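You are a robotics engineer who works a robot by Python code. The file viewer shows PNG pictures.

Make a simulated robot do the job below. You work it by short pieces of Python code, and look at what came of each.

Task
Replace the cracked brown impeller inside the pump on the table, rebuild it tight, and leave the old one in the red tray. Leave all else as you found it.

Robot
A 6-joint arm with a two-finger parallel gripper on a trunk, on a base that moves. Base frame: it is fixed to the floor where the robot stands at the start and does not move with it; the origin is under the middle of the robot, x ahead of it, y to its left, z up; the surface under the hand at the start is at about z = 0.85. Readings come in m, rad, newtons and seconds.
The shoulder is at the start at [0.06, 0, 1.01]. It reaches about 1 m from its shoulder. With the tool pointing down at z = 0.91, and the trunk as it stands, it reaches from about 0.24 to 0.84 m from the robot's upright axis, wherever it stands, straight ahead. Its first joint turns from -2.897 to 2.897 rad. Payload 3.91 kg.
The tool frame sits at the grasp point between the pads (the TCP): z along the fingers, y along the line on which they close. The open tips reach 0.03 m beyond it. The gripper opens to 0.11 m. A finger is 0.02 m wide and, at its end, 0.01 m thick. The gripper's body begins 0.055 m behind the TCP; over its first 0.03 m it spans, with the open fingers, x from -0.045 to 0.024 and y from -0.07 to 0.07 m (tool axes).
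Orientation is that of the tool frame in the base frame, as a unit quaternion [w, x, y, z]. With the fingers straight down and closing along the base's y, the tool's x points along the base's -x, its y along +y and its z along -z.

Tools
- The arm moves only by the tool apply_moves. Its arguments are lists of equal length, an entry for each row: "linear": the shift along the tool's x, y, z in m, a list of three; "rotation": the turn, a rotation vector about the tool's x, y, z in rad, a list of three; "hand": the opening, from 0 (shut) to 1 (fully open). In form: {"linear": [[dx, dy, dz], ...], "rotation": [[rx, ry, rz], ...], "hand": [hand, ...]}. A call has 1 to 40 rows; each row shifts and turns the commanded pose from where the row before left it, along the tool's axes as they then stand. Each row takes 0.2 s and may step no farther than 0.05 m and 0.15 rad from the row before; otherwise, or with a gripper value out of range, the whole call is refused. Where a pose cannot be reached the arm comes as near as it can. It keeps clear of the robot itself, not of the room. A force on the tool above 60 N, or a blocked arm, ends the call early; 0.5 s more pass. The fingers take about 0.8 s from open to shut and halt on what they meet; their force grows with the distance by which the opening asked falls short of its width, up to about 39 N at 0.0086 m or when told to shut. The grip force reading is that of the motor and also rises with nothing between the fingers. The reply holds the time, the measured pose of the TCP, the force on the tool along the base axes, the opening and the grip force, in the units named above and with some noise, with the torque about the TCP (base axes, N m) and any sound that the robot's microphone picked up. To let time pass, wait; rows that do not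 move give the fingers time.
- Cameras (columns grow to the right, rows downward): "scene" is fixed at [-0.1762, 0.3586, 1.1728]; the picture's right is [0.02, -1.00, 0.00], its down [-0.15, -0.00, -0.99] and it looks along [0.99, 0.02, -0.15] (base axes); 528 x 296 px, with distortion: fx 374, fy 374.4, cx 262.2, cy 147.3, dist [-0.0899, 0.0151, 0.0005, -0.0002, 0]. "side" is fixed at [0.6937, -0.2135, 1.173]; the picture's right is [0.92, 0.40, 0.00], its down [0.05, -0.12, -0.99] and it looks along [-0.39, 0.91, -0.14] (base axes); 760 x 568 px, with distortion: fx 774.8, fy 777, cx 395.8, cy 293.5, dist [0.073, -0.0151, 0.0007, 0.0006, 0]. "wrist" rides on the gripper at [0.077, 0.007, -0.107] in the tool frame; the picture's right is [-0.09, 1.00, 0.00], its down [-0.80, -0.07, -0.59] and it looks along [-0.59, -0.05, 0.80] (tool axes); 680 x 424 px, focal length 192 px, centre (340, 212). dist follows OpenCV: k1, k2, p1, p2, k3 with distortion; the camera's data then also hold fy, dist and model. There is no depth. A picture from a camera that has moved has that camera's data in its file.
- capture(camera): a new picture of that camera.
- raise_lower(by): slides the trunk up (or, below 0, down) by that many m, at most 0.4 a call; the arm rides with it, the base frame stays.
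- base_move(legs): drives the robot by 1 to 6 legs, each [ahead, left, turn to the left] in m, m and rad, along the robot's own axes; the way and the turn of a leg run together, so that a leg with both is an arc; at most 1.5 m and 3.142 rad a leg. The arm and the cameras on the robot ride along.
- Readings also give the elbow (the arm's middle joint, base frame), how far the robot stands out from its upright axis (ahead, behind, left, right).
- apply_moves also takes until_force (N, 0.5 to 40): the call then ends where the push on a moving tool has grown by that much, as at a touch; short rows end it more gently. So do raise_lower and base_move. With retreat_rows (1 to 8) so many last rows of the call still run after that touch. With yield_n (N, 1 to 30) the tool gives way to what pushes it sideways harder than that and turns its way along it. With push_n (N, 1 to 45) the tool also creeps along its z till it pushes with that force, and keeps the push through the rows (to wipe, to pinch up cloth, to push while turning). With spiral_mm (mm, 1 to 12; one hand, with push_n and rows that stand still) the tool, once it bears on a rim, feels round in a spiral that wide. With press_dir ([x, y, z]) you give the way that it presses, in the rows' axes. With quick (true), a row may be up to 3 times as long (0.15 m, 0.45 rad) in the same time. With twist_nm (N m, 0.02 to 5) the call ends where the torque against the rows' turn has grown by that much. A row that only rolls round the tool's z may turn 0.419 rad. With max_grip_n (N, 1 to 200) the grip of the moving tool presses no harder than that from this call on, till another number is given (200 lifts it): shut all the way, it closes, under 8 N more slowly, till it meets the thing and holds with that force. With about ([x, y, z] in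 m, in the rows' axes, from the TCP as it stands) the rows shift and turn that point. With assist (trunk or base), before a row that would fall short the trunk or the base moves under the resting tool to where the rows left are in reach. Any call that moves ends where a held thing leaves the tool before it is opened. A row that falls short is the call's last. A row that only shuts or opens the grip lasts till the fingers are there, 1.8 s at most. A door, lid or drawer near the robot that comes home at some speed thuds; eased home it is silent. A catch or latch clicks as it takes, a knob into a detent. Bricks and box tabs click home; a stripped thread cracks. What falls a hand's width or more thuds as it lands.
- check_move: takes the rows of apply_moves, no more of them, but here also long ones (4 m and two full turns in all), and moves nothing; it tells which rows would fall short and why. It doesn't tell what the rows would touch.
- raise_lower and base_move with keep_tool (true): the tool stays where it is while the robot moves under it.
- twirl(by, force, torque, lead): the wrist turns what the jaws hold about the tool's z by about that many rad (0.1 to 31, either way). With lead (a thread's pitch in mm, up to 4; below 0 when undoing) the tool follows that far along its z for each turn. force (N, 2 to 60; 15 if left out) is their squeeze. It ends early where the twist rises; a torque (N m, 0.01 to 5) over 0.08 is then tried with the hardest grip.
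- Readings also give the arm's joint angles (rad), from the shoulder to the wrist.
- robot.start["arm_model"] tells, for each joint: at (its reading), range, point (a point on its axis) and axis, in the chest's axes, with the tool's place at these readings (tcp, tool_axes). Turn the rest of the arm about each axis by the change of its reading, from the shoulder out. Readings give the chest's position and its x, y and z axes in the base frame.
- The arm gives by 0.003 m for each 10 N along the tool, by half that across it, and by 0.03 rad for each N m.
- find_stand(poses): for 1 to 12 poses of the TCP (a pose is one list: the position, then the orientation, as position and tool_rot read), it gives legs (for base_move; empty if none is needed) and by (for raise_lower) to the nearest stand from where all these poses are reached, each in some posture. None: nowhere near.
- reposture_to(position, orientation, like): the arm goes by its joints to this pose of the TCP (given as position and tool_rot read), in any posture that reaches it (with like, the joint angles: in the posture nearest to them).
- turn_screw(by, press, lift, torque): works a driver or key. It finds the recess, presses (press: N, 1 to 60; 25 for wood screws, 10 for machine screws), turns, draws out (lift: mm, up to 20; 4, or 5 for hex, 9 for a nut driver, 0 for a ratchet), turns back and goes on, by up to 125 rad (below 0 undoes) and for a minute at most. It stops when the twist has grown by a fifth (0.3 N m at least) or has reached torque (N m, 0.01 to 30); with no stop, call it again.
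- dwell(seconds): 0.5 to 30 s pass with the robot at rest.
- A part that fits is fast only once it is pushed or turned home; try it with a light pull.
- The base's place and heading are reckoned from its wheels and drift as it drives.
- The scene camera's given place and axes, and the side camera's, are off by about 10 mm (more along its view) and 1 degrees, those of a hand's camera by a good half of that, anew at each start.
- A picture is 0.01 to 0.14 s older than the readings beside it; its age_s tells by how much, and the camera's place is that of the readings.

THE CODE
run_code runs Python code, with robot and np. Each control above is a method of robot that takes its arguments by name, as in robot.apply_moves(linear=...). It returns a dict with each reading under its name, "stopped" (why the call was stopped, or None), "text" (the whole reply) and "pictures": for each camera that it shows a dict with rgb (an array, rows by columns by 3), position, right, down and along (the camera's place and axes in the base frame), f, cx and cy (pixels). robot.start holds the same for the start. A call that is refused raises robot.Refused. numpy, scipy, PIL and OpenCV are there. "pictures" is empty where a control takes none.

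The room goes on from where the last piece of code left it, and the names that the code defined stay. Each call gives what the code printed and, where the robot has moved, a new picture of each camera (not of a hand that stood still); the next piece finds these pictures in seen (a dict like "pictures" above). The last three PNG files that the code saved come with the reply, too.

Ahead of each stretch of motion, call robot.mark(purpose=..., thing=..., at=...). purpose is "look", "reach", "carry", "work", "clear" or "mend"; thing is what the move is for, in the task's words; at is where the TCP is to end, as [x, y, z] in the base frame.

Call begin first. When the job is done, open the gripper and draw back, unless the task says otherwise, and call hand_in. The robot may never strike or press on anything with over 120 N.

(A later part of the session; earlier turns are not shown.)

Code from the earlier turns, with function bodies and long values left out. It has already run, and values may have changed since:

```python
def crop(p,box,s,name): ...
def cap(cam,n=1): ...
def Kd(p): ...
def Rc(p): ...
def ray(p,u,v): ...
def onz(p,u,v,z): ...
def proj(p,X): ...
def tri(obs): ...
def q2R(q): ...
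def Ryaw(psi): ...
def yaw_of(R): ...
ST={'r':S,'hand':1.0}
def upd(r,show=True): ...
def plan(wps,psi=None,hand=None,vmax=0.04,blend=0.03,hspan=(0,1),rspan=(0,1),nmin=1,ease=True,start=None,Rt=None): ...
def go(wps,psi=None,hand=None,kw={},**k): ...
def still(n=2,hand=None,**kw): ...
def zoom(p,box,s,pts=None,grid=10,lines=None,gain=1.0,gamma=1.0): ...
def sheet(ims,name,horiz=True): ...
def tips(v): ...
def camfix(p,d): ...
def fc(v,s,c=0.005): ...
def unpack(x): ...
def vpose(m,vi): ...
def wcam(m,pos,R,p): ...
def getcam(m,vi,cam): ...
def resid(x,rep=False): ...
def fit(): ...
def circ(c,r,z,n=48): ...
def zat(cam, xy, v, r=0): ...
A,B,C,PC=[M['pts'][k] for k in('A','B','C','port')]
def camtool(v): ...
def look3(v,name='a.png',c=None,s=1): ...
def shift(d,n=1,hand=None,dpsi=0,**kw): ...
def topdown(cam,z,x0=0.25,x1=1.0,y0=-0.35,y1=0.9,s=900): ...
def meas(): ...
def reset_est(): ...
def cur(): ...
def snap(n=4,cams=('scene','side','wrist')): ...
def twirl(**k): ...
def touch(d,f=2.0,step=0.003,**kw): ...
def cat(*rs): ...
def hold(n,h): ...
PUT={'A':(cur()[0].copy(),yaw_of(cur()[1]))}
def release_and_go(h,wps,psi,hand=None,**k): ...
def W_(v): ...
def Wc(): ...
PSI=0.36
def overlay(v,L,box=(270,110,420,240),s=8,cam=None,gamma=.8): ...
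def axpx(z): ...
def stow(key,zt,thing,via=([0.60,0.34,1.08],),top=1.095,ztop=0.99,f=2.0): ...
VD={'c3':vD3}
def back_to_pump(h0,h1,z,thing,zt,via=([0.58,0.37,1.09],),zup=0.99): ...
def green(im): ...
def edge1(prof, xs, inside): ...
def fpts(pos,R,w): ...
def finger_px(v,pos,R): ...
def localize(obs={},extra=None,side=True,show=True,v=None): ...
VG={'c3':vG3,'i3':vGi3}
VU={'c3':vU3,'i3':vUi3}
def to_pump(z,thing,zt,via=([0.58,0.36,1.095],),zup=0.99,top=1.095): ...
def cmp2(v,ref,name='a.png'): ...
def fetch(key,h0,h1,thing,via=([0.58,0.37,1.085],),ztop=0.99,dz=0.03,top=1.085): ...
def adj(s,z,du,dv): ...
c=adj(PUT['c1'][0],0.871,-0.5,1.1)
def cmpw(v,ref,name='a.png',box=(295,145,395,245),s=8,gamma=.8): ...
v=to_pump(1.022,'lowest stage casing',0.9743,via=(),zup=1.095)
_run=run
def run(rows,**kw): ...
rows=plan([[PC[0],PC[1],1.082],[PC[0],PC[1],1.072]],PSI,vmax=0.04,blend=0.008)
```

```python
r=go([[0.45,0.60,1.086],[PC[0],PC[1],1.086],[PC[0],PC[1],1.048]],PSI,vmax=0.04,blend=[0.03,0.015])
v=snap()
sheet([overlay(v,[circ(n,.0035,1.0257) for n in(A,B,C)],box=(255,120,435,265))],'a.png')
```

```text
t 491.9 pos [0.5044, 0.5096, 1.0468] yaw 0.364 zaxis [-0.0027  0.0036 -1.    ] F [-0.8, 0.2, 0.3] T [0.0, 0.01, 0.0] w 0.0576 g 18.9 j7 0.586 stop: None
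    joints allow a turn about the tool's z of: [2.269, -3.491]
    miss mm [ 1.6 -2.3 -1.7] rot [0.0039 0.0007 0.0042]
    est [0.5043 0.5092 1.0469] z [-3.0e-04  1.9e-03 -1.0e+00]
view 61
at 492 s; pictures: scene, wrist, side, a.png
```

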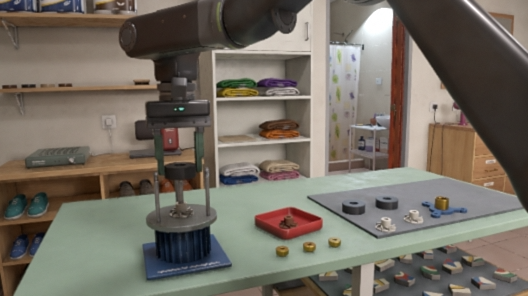

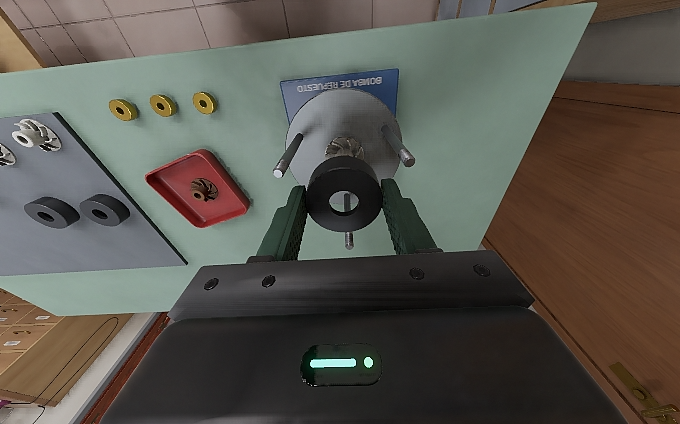

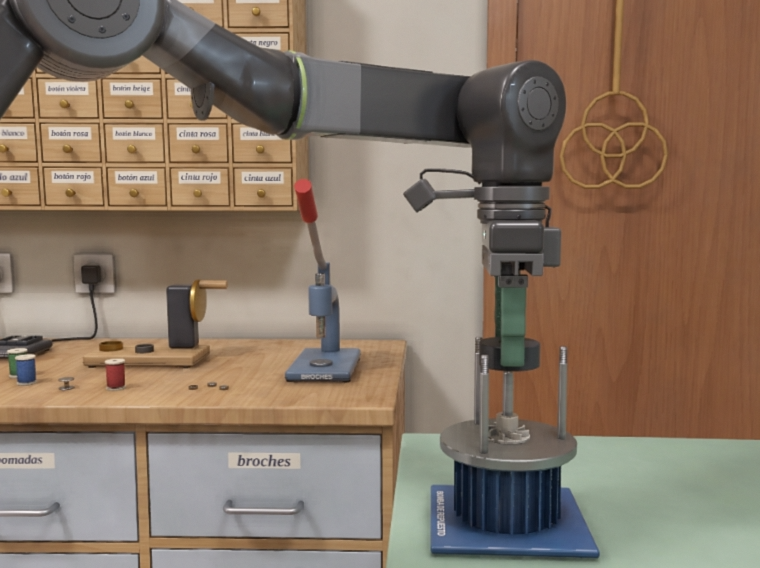

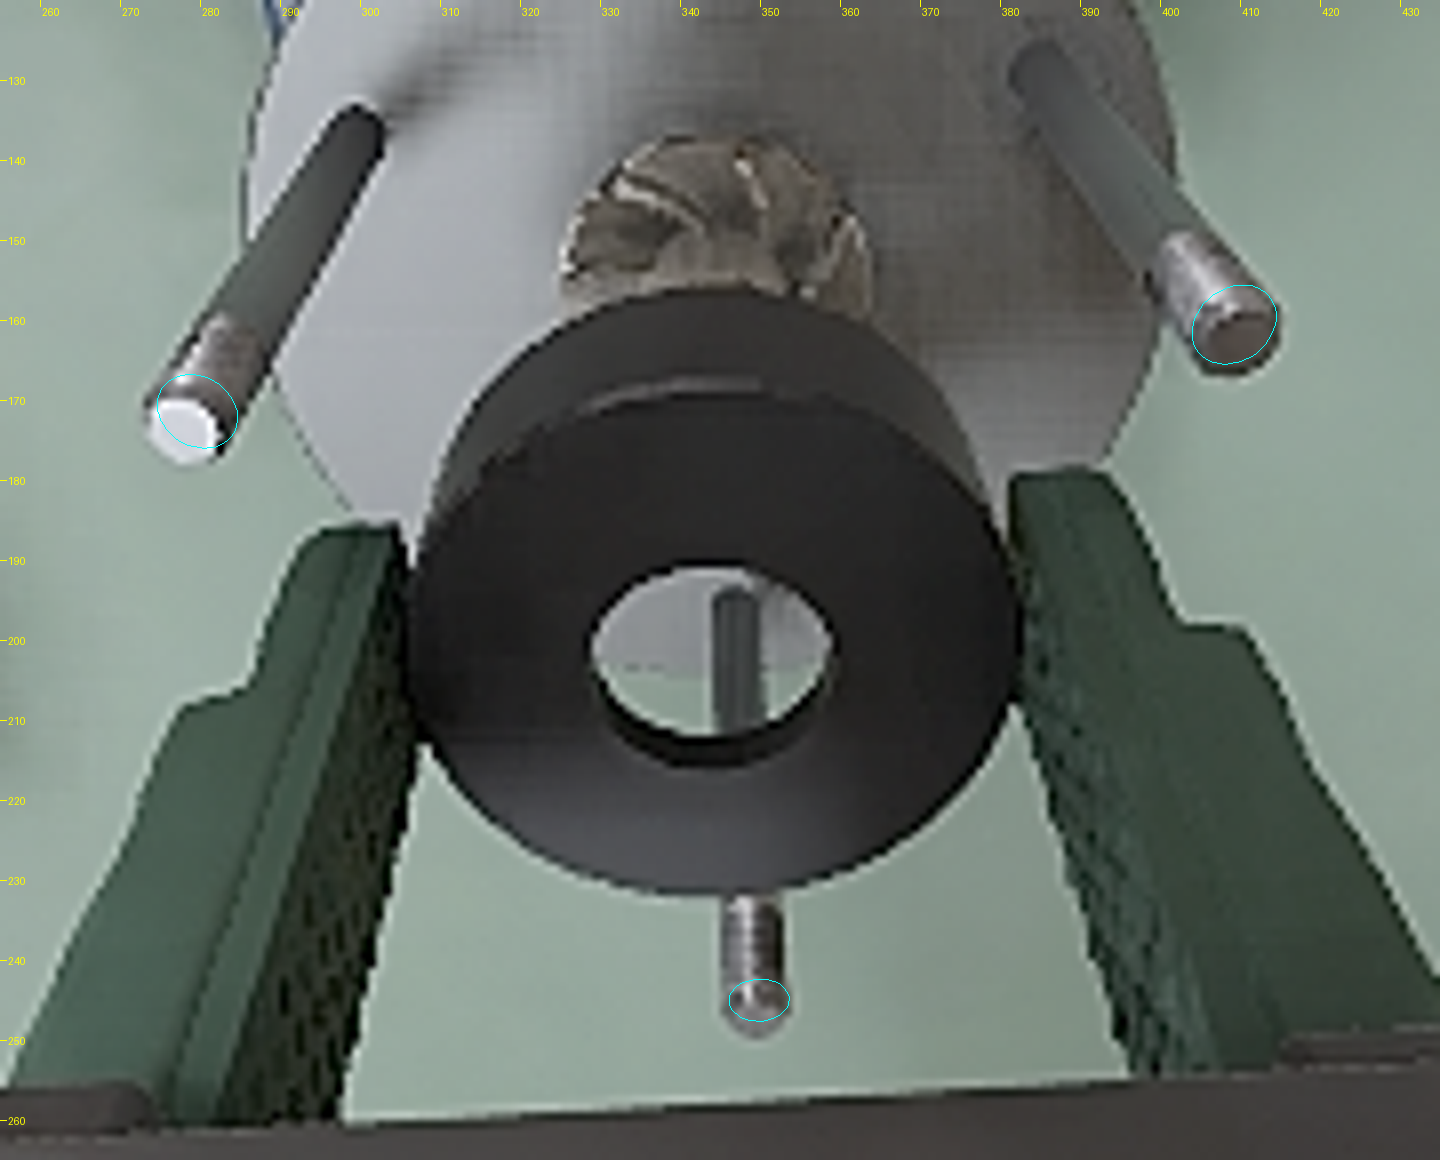

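```python
ST['est']=localize(dict(A=(278.2,173.6),B=(409.6,162),C=(349.4,246.6)))
r=go([[PC[0]-0.0002,PC[1],1.02],[PC[0]-0.0002,PC[1],0.988]],PSI,vmax=0.016,blend=0.01)
v=snap(); look3(v,'b.png'); ST['est']=localize(); print(axpx(cur()[0][2]-1.001))
cmpw(v,VG['c1'],box=(295,145,395,255))
```

```text
loc shift mm [-0.6  0.3 -1.7] rot [ 0.0001 -0.0011 -0.0011] res [ 0.4 -0.5 -0.5  0.1  0.1 -0.  -0.2  0.4] -> [0.5037 0.5096 1.0452]
t 493.4 pos [0.5029, 0.5097, 0.9915] yaw 0.364 zaxis [-0.0027  0.0036 -1.    ] F [-0.4, -0.2, -0.8] T [0.0, 0.04, 0.01] w 0.0576 g 18.8 j7 0.588 stop: None
    joints allow a turn about the tool's z of: [2.269, -3.491]
    miss mm [-0.1 -1.3  3.1] rot [0.0043 0.0019 0.0039]
    est [0.5029 0.5102 0.9892] z [-6.0e-04  1.4e-03 -1.0e+00]
view 62
loc shift mm [-0.7  0.4  1.1] rot [-0.0001 -0.     -0.    ] res [0.  0.1] -> [0.5022 0.5107 0.9903]
[344.2 225.1]
at 493 s; pictures: scene, wrist, side, b.png, a.png
```

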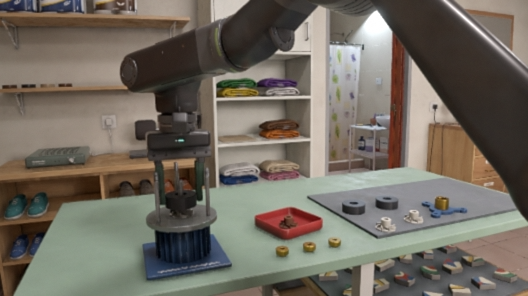

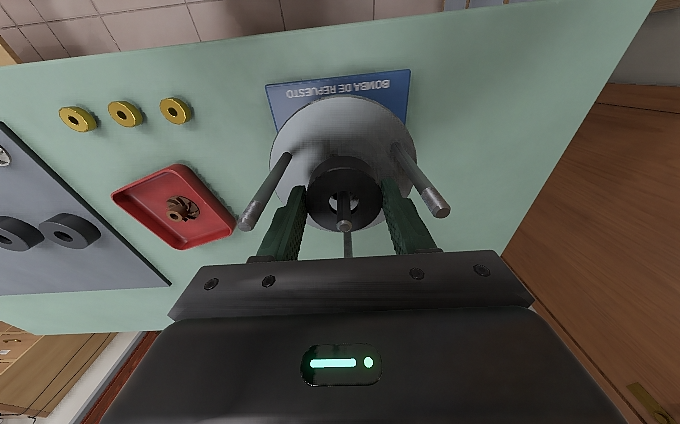

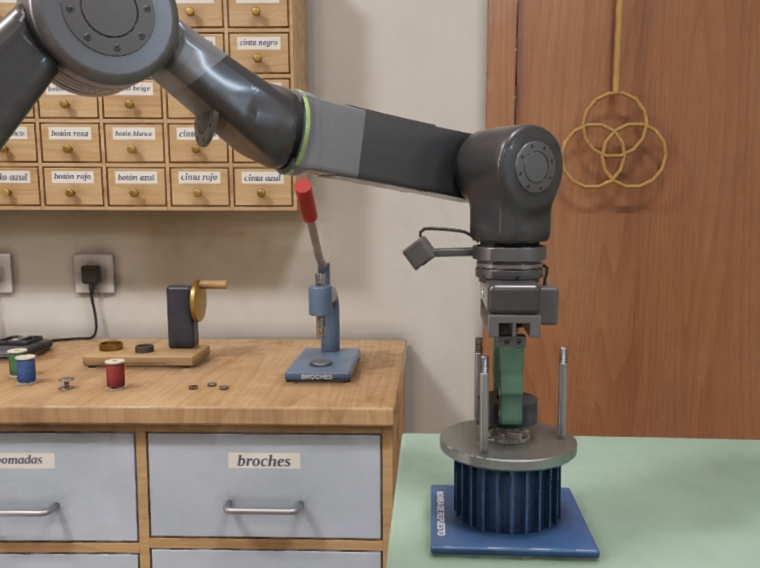

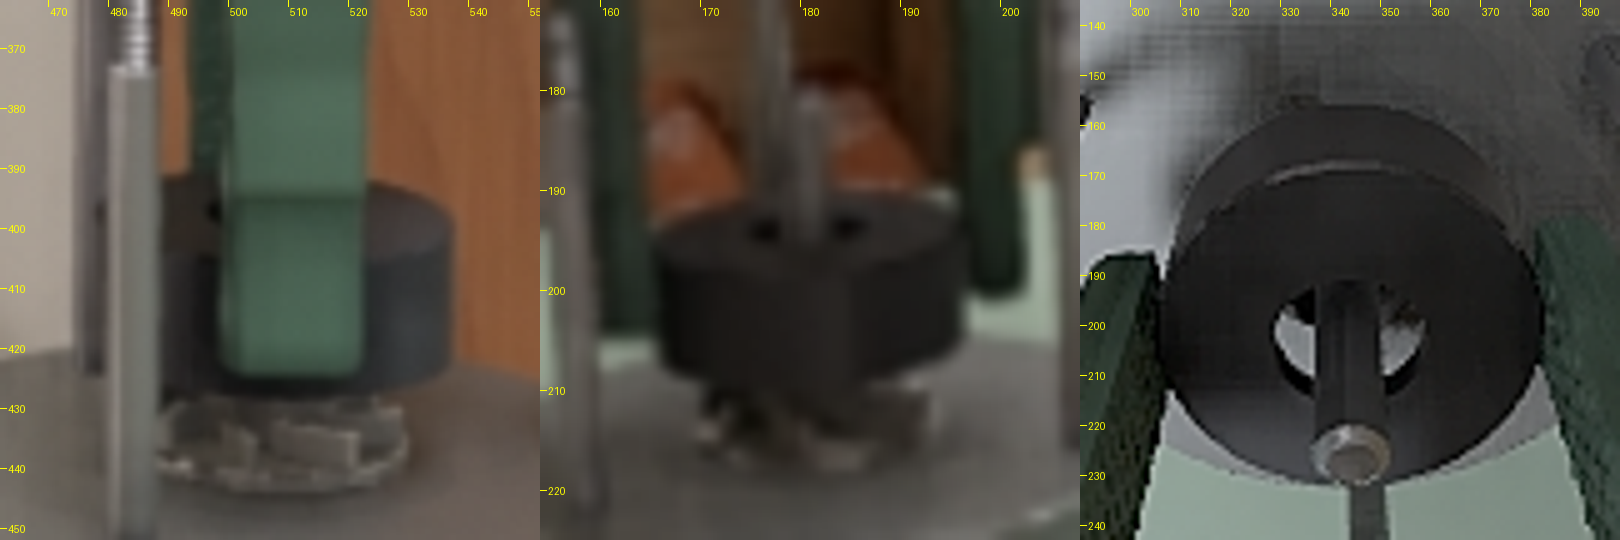

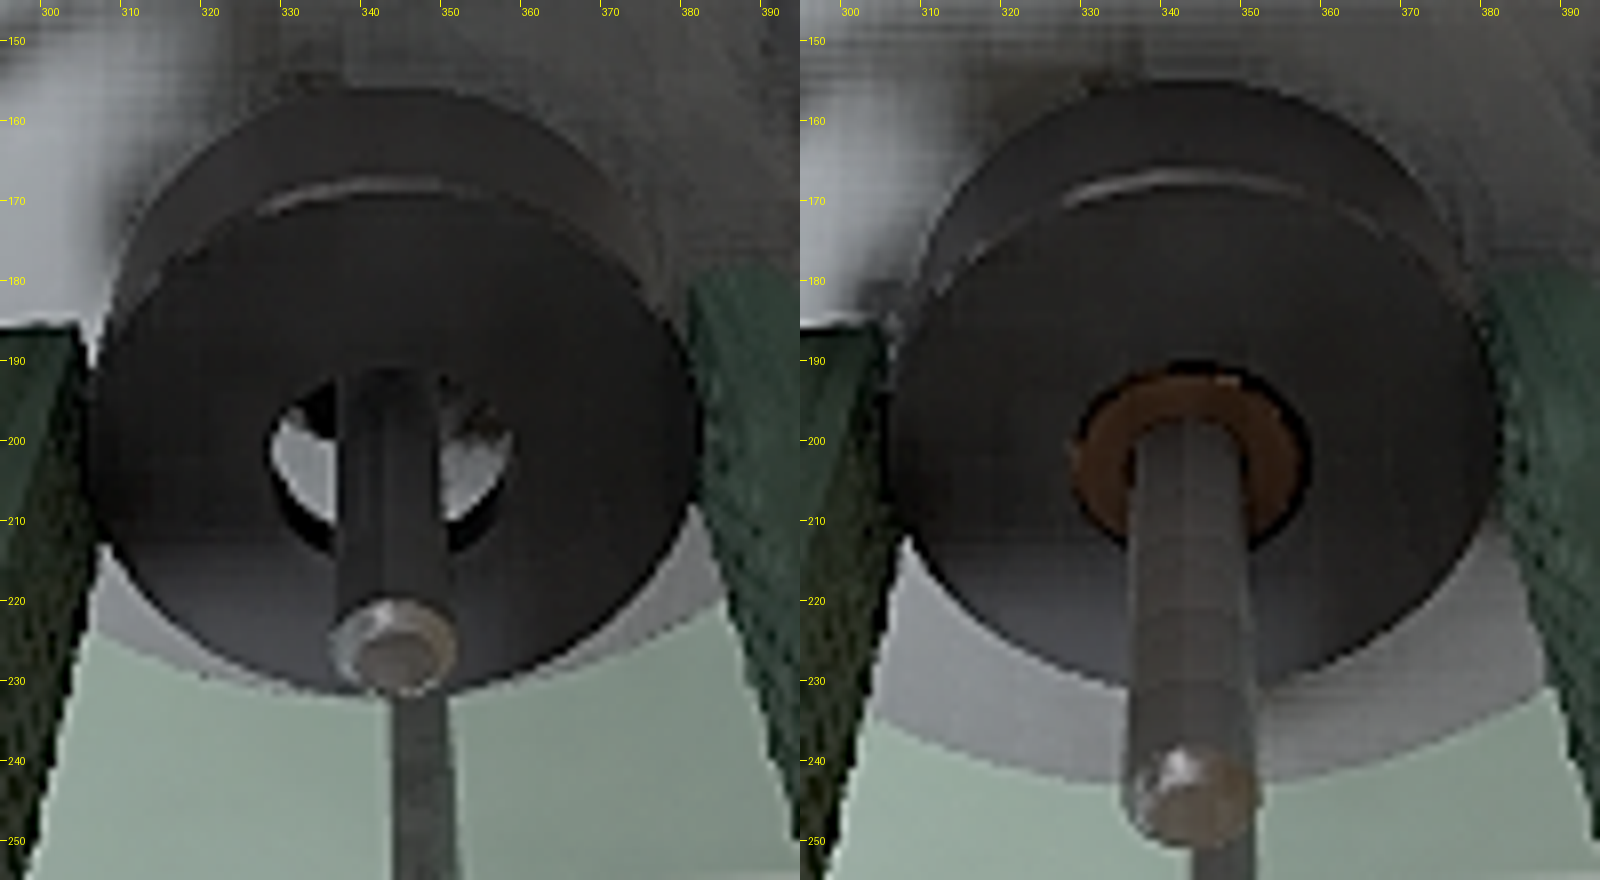

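```python
r=shift([0,0,-0.021],n=7,until_force=4)
v=snap(); look3(v,'b.png'); ST['est']=localize()
cmpw(v,VG['c1'],box=(295,145,395,255))
```

```text
t 495.4 pos [0.503, 0.5111, 0.973] yaw 0.364 zaxis [-0.0027  0.0036 -1.    ] F [0.3, 0.1, 0.8] T [-0.03, 0.02, 0.01] w 0.0576 g 18.7 j7 0.588 stop: stopped in row 7: the force on the tool changed by as much as was asked; the commanded pose now lies on the row's line, as far along as the tool got
    joints allow a turn about the tool's z of: [2.269, -3.491] | stopped in row 7: the force on the tool changed by as much as was asked; the commanded pose now lies on the row's line, as far along as the tool got
    est [0.5037 0.5104 0.9727] z [-9.0e-04  3.7e-03 -1.0e+00]
view 63
loc shift mm [-1.   0.3  0.8] rot [-0.0001  0.     -0.0001] res [0. 0.] -> [0.5027 0.5106 0.9736]
at 495 s; pictures: scene, wrist, side, b.png, a.png
```

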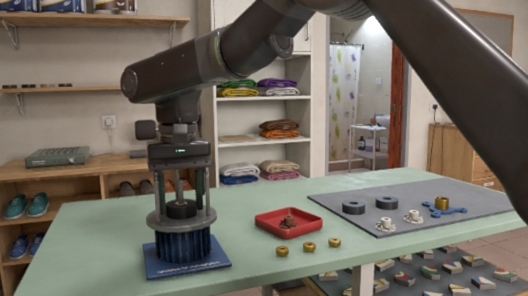

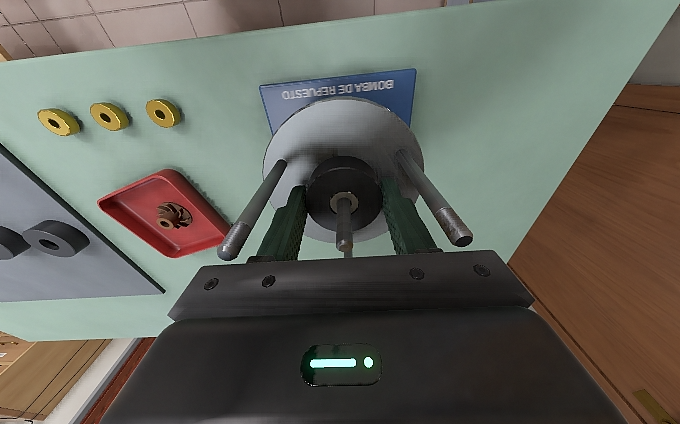

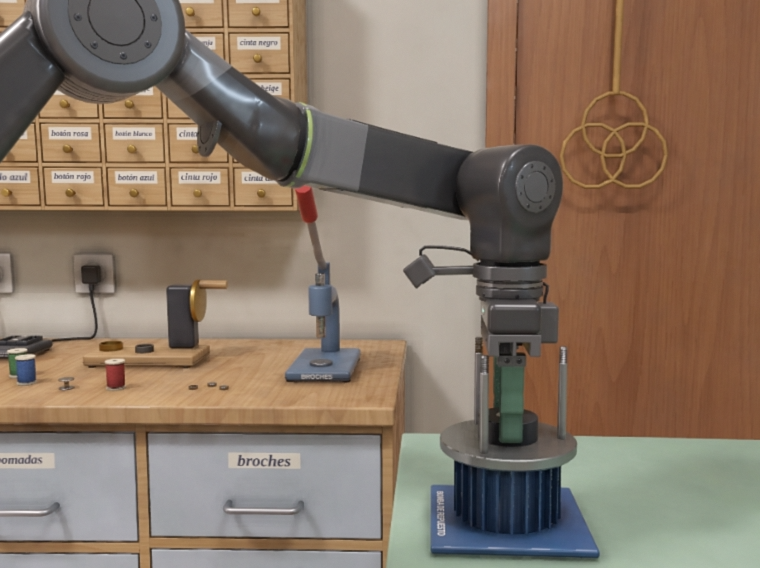

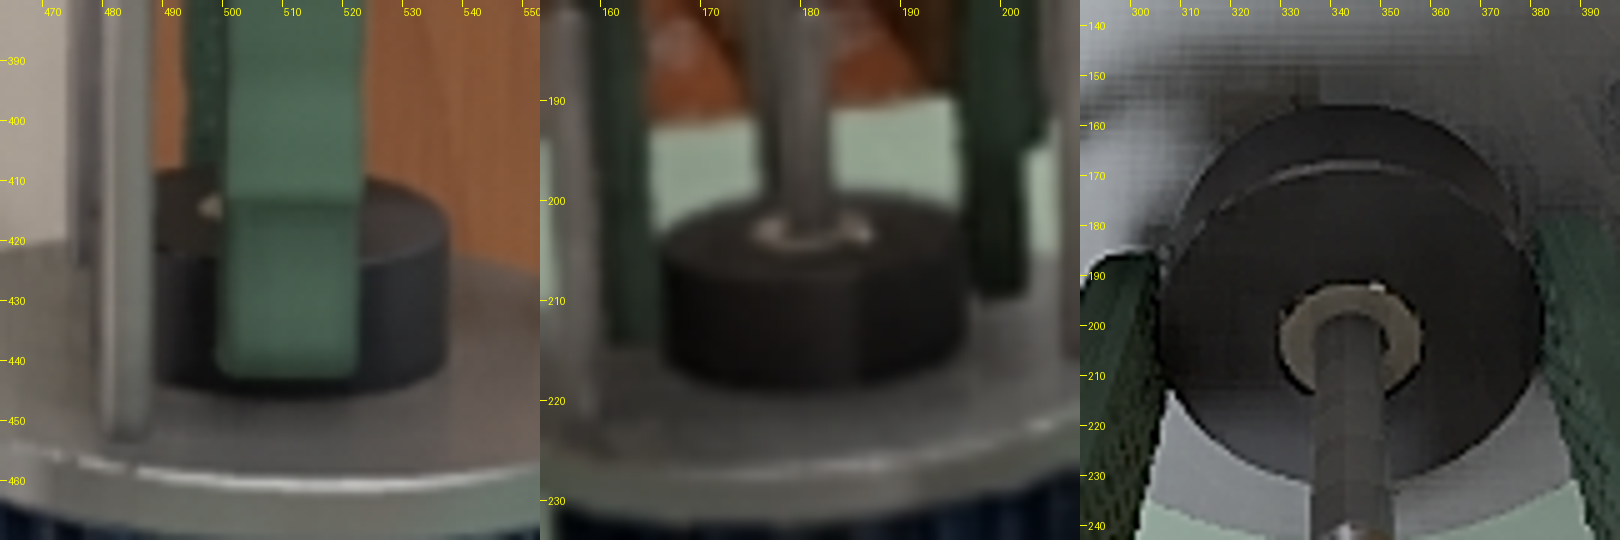

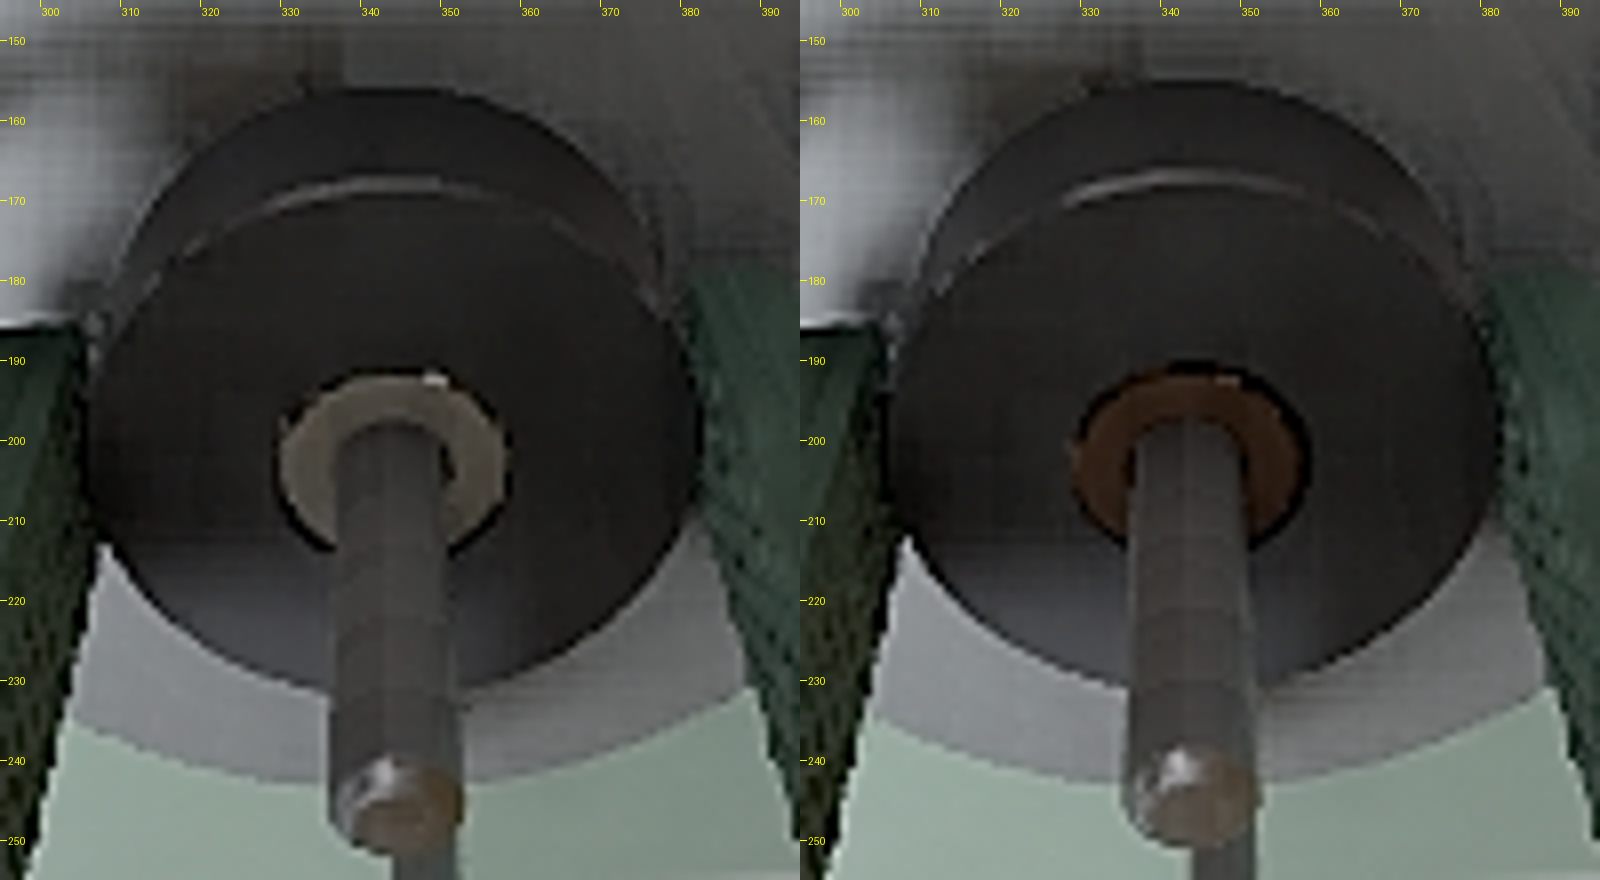

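```python
v=fetch('i2',0.60,0.29,'second impeller',via=([0.56,0.36,1.085],),dz=0.028)
s=PUT['i2'][0]
sheet([overlay(v,[circ(s,.0215,0.861),circ(s,.0102,0.8797),circ(s,.0055,0.8797)],box=(300,135,390,215),s=10,gamma=1.3)],'a.png')
```

```text
t 500.3 pos [0.6193, 0.0887, 0.9277] yaw 0.360 zaxis [-0.0055 -0.003  -1.    ] F [0.8, 0.1, 0.3] T [-0.03, -0.01, 0.0] w 0.0322 g 0.1 j7 -0.086 stop: None
    joints allow a turn about the tool's z of: [2.967, -2.793]
    miss mm [-0.1 -0.1  0.7] rot [-0.0024  0.0037  0.0006]
    est [0.6195 0.0888 0.9276] z [-0.0018 -0.0012 -1.    ]
view 64
at 500 s; pictures: scene, wrist, side, a.png
```

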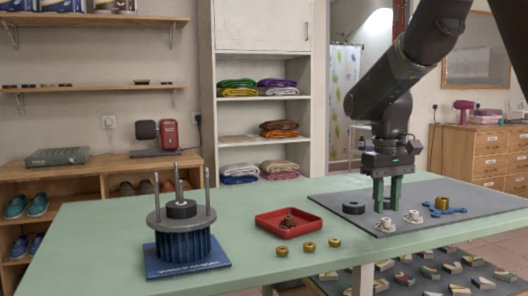

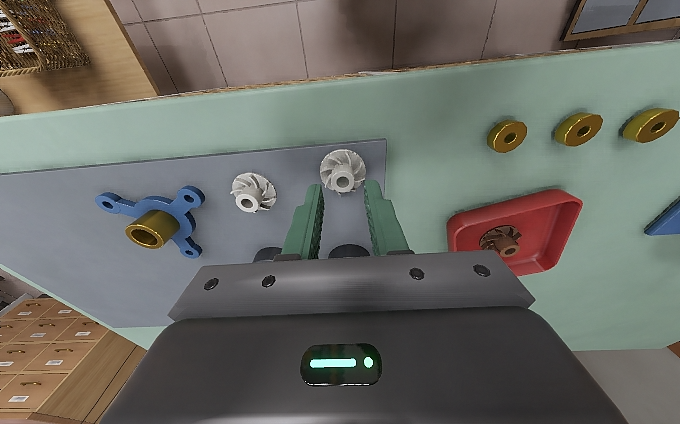

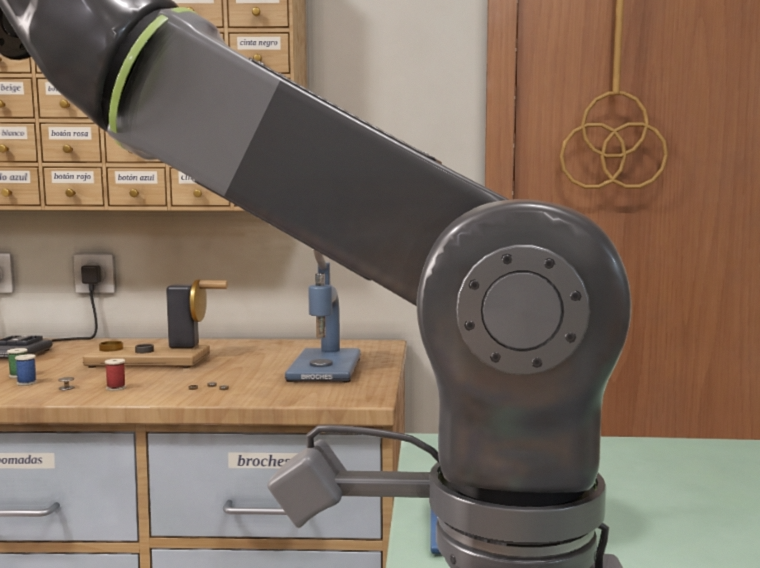

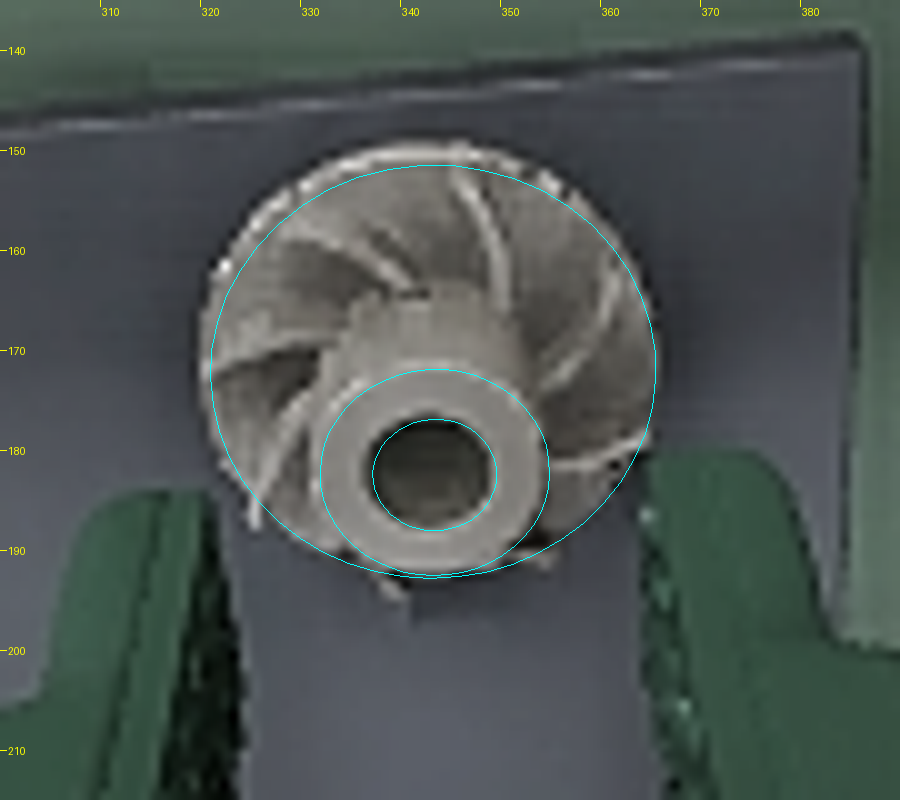

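```python
c=adj(PUT['i2'][0],0.8797,-0.5,-0.2)
r=go([[c[0],c[1],0.8994]],PSI,0.275,vmax=0.012)
r=still(2,hand=0.0,max_grip_n=20)
vg=snap(); cmpw(vg,VD['i2'],'b.png',box=(305,150,385,220),gamma=1.2)
v=to_pump(1.052,'second impeller',1.000,via=([0.56,0.36,1.095],))
cmp2(v,VU['i2'])
sheet([overlay(v,[circ(n,.0035,1.0257) for n in(A,B,C)],box=(260,115,430,260))],'c.png')
```

```text
t 502.2 pos [0.6214, 0.089, 0.8999] yaw 0.360 zaxis [-4.e-04  2.e-03 -1.e+00] F [-0.1, 0.2, -0.3] T [-0.04, 0.01, 0.03] w 0.0303 g 0.1 j7 -0.089 stop: None
    joints allow a turn about the tool's z of: [2.967, -2.793]
    miss mm [1.3 1.2 0.1] rot [0.0027 0.0007 0.0004]
    est [0.6201 0.0888 0.8995] z [-2.e-04  9.e-04 -1.e+00]
t 503.4 pos [0.6211, 0.0892, 0.8996] yaw 0.360 zaxis [-6.3e-03  9.0e-04 -1.0e+00] F [-0.8, -0.5, -0.9] T [-0.01, 0.01, -0.03] w 0.02 g 17.7 j7 -0.087 stop: None
    mean force: [0.03, 0.02, -0.11] | joints allow a turn about the tool's z of: [2.967, -2.793]
    miss mm [ 0.5 -0.9  0.3] rot [-0.0004  0.0048  0.0001]
    est [0.6202 0.0886 0.8995] z [-1.4e-03  8.0e-04 -1.0e+00]
view 65
t 507.6 pos [0.501, 0.511, 1.0529] yaw 0.360 zaxis [-6.3e-03  9.0e-04 -1.0e+00] F [0.8, 0.1, -0.1] T [0.01, 0.0, 0.0] w 0.02 g 17.3 j7 0.593 stop: None
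    joints allow a turn about the tool's z of: [2.269, -3.491]
    miss mm [-1.5 -0.5  0.7] rot [ 0.0019  0.0037 -0.0001]
    est [0.5022 0.5104 1.0525] z [-9.e-04  5.e-04 -1.e+00]
view 66
at 508 s; pictures: scene, wrist, side, b.png, a.png, c.png
```

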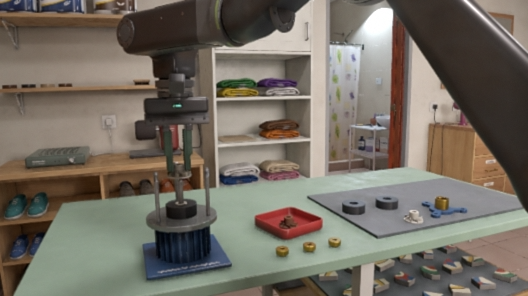

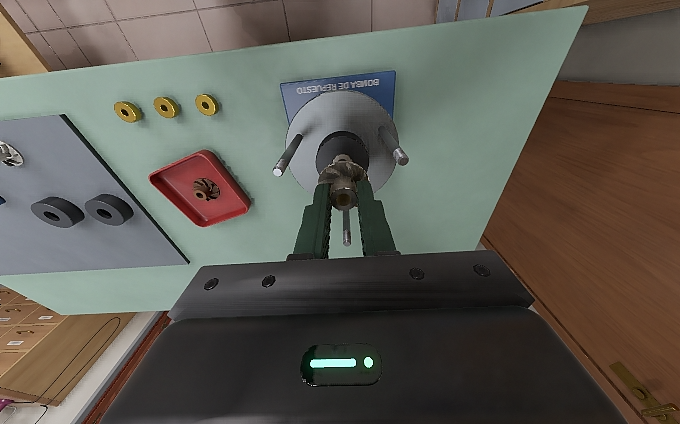

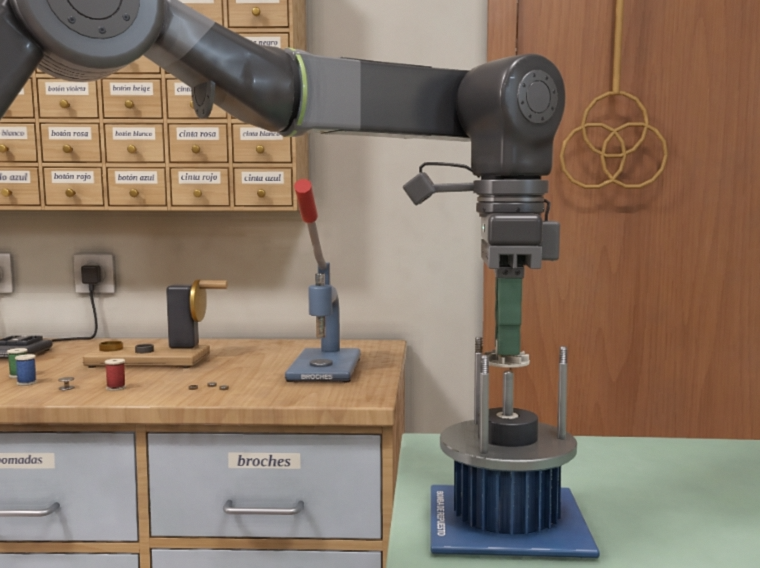

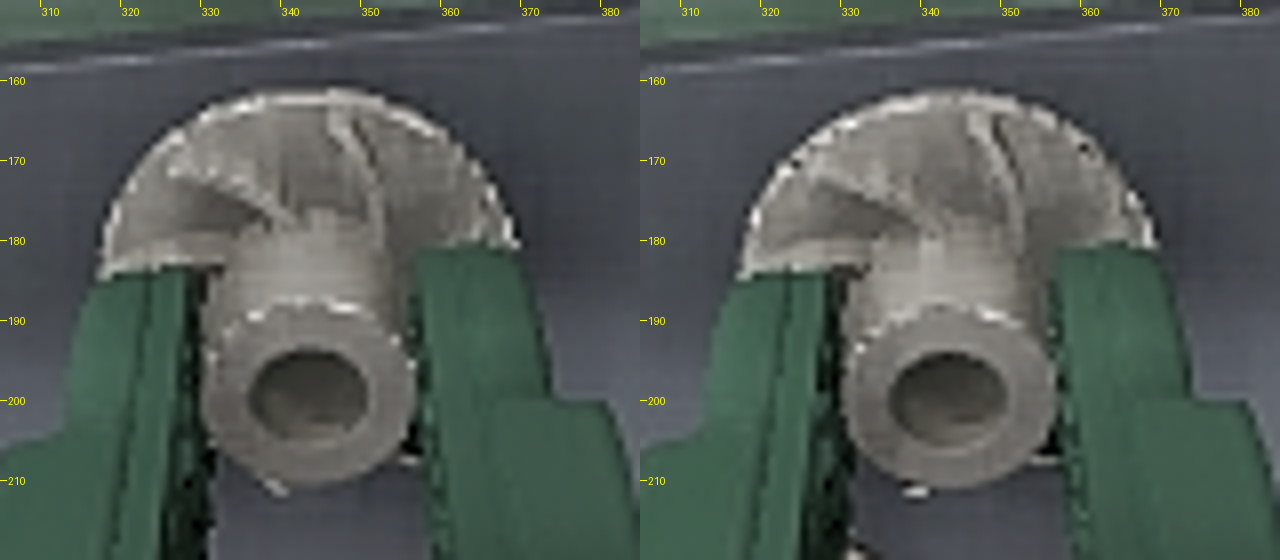

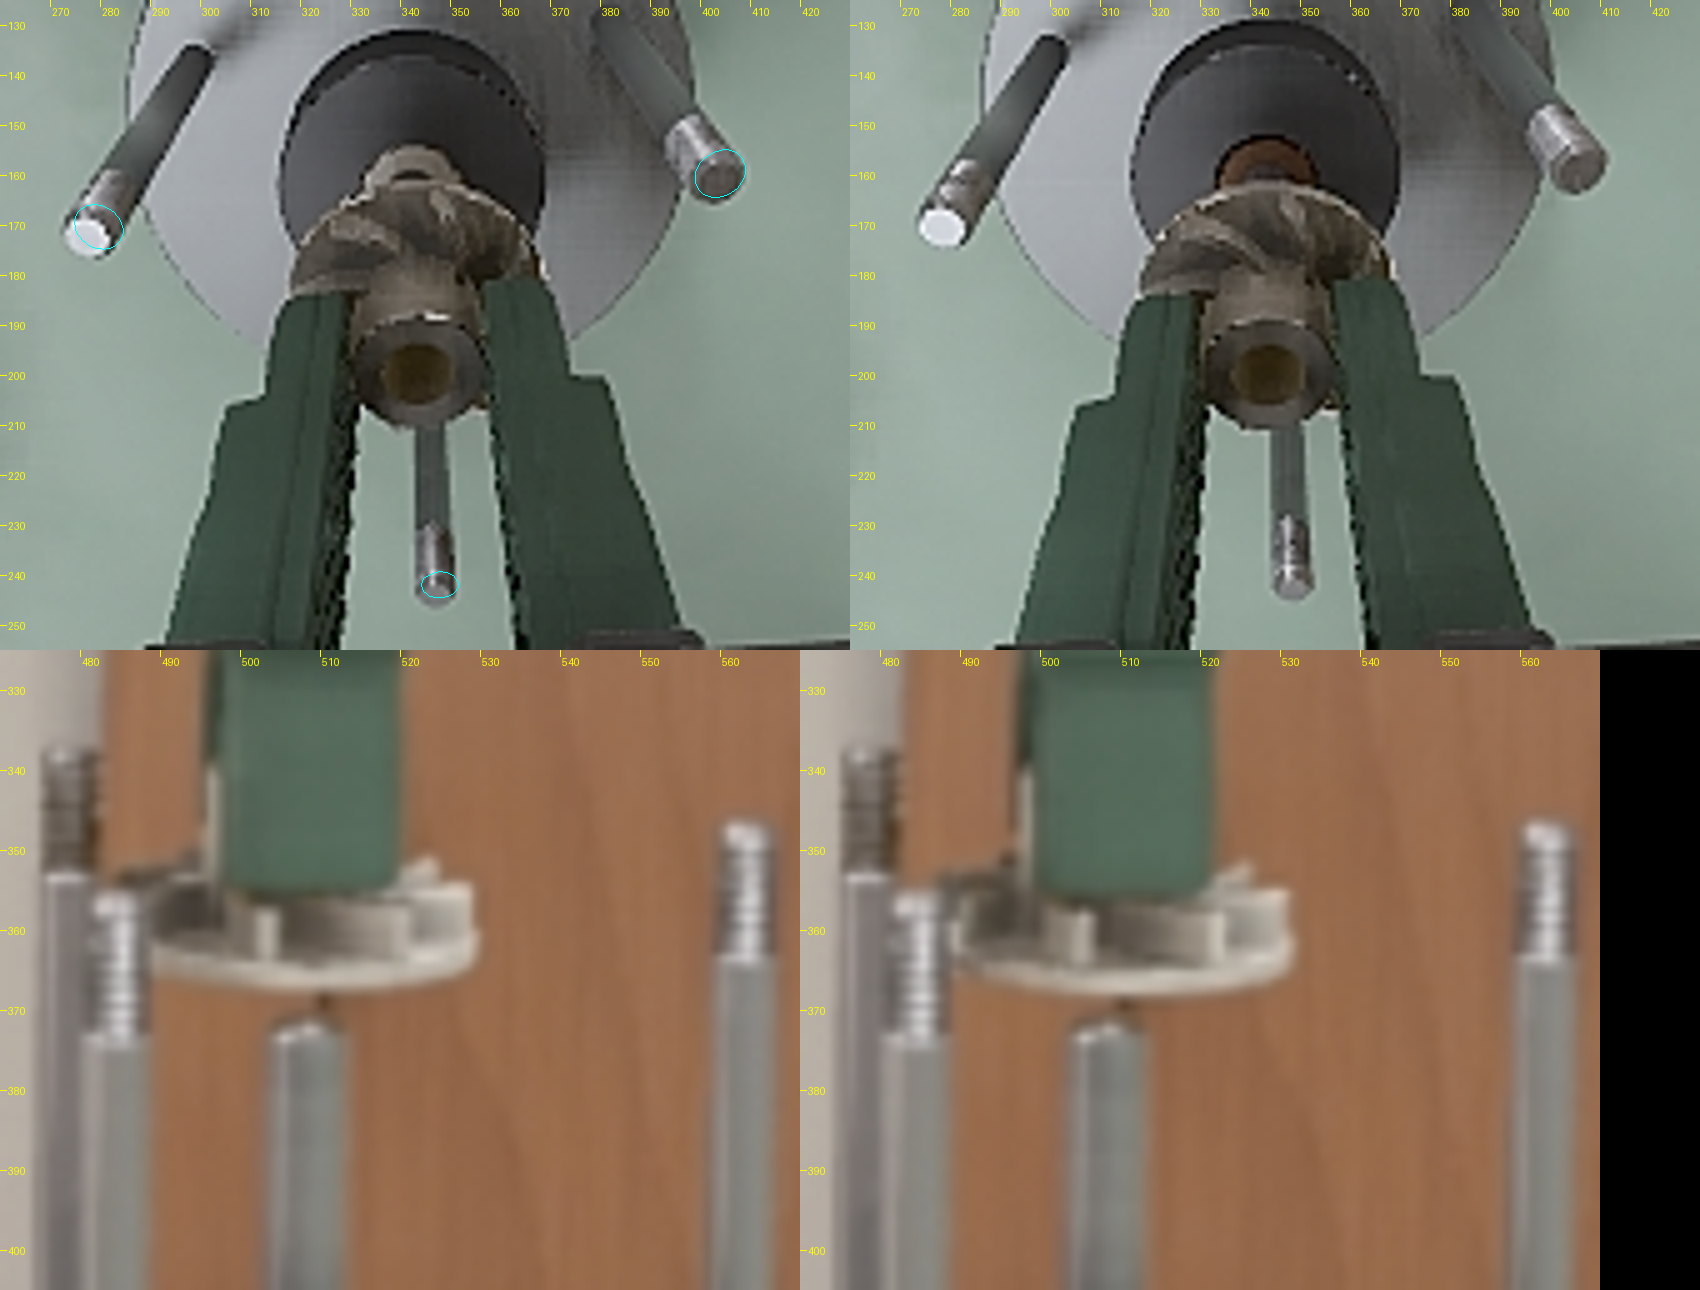

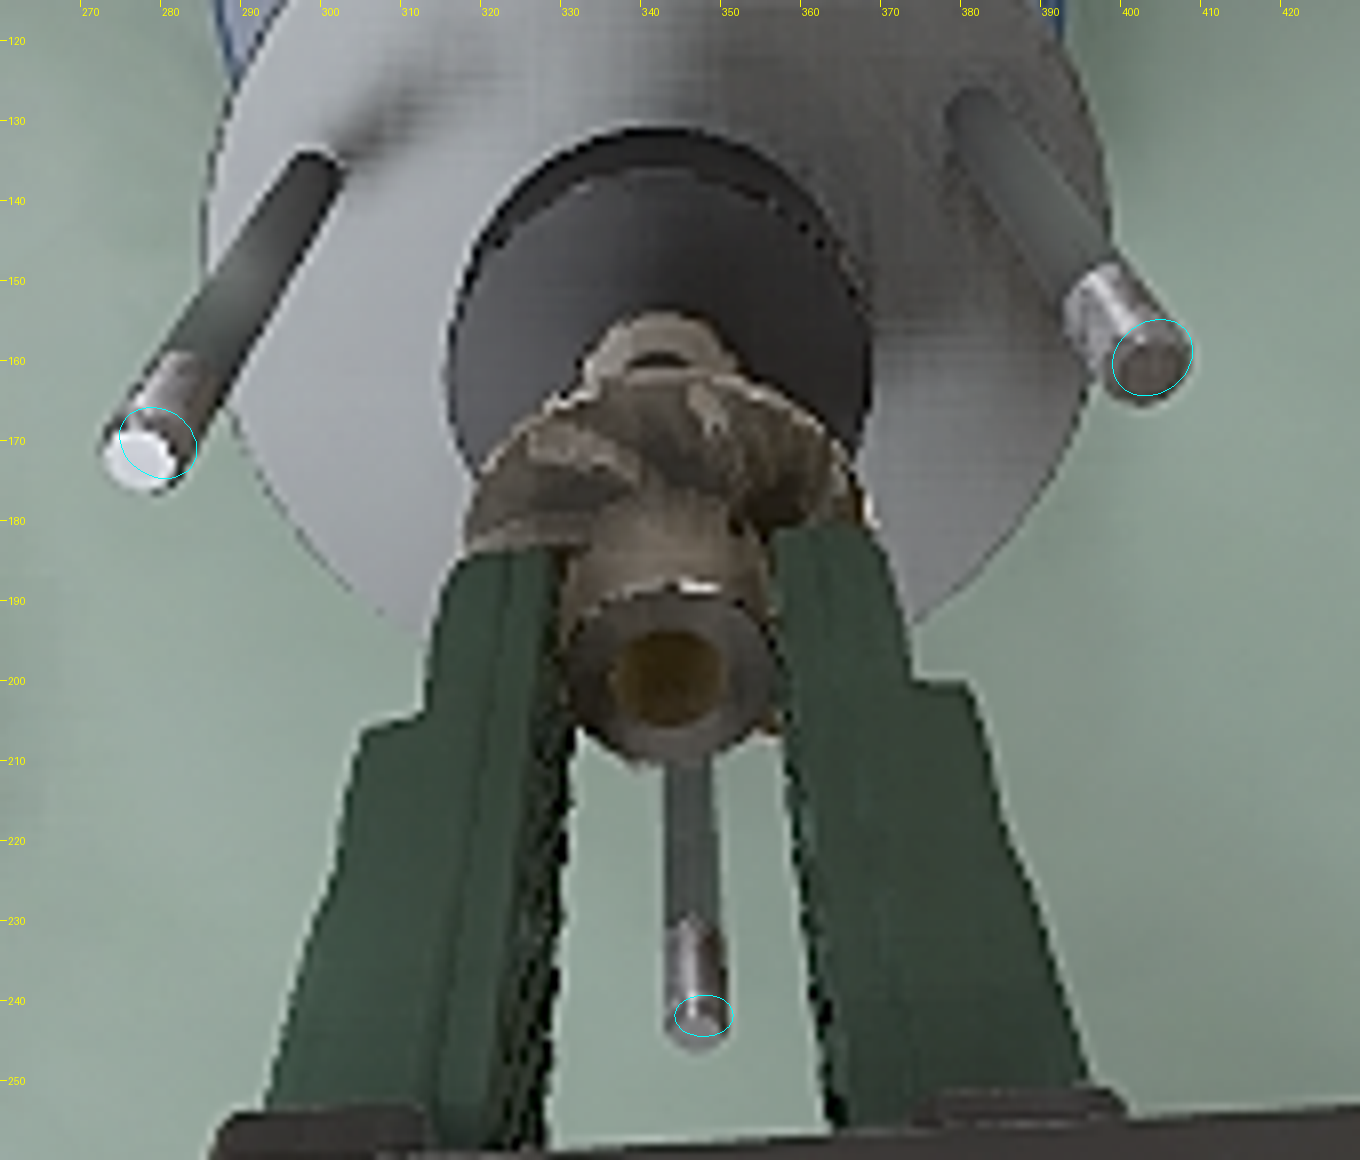

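```python
def insert(xy,d1,depth,f=4,step=0.004,dpsi=0):
    p,R=cur(); a=np.array([xy[0]-p[0],xy[1]-p[1],-d1]); n=int(np.ceil((depth-d1)/step)); h=ST['hand']
    lin=[(R.T@a*0.7).tolist(),(R.T@a*0.3).tolist()]+[(R.T@np.array([0,0,-(depth-d1)/n])).tolist()]*n
    return run(dict(linear=lin,rotation=[[0,0,-dpsi/2]]*2+[[0,0,0]]*n,hand=[h]*(n+2)),until_force=f)
ST['est']=localize(dict(A=(277.6,172.3),B=(403.7,160.6),C=(347.1,243)))
r=insert([0.5035,0.5106],0.004,cur()[0][2]-0.996)
v=snap(); look3(v,'b.png'); ST['est']=localize()
cmpw(v,VG['i2'],box=(295,140,395,235))
```

```text
loc shift mm [-0.6  0.8 -1.3] rot [ 0.0012 -0.0012 -0.0021] res [ 0.5 -0.6 -0.6  0.2  0.1  0.1 -0.1  0.4] -> [0.5017 0.5112 1.0512]
t 509.2 pos [0.504, 0.5104, 1.043] yaw 0.360 zaxis [-6.3e-03  9.0e-04 -1.0e+00] F [0.3, -0.6, -0.3] T [0.0, 0.01, 0.01] w 0.02 g 17.5 j7 0.59 stop: stopped in row 6: the force on the tool changed by as much as was asked; the commanded pose now lies on the row's line, as far along as the tool got
    joints allow a turn about the tool's z of: [2.269, -3.491] | stopped in row 6: the force on the tool changed by as much as was asked; the commanded pose now lies on the row's line, as far along as the tool got
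    est [0.504  0.5098 1.0425] z [-5.3e-03  6.0e-04 -1.0e+00]
view 67
loc shift mm [-0.2 -0.1 -0. ] rot [-0.  0. -0.] res [ 0. -0.] -> [0.5039 0.5097 1.0425]
at 509 s; pictures: scene, wrist, side, b.png, a.png
```

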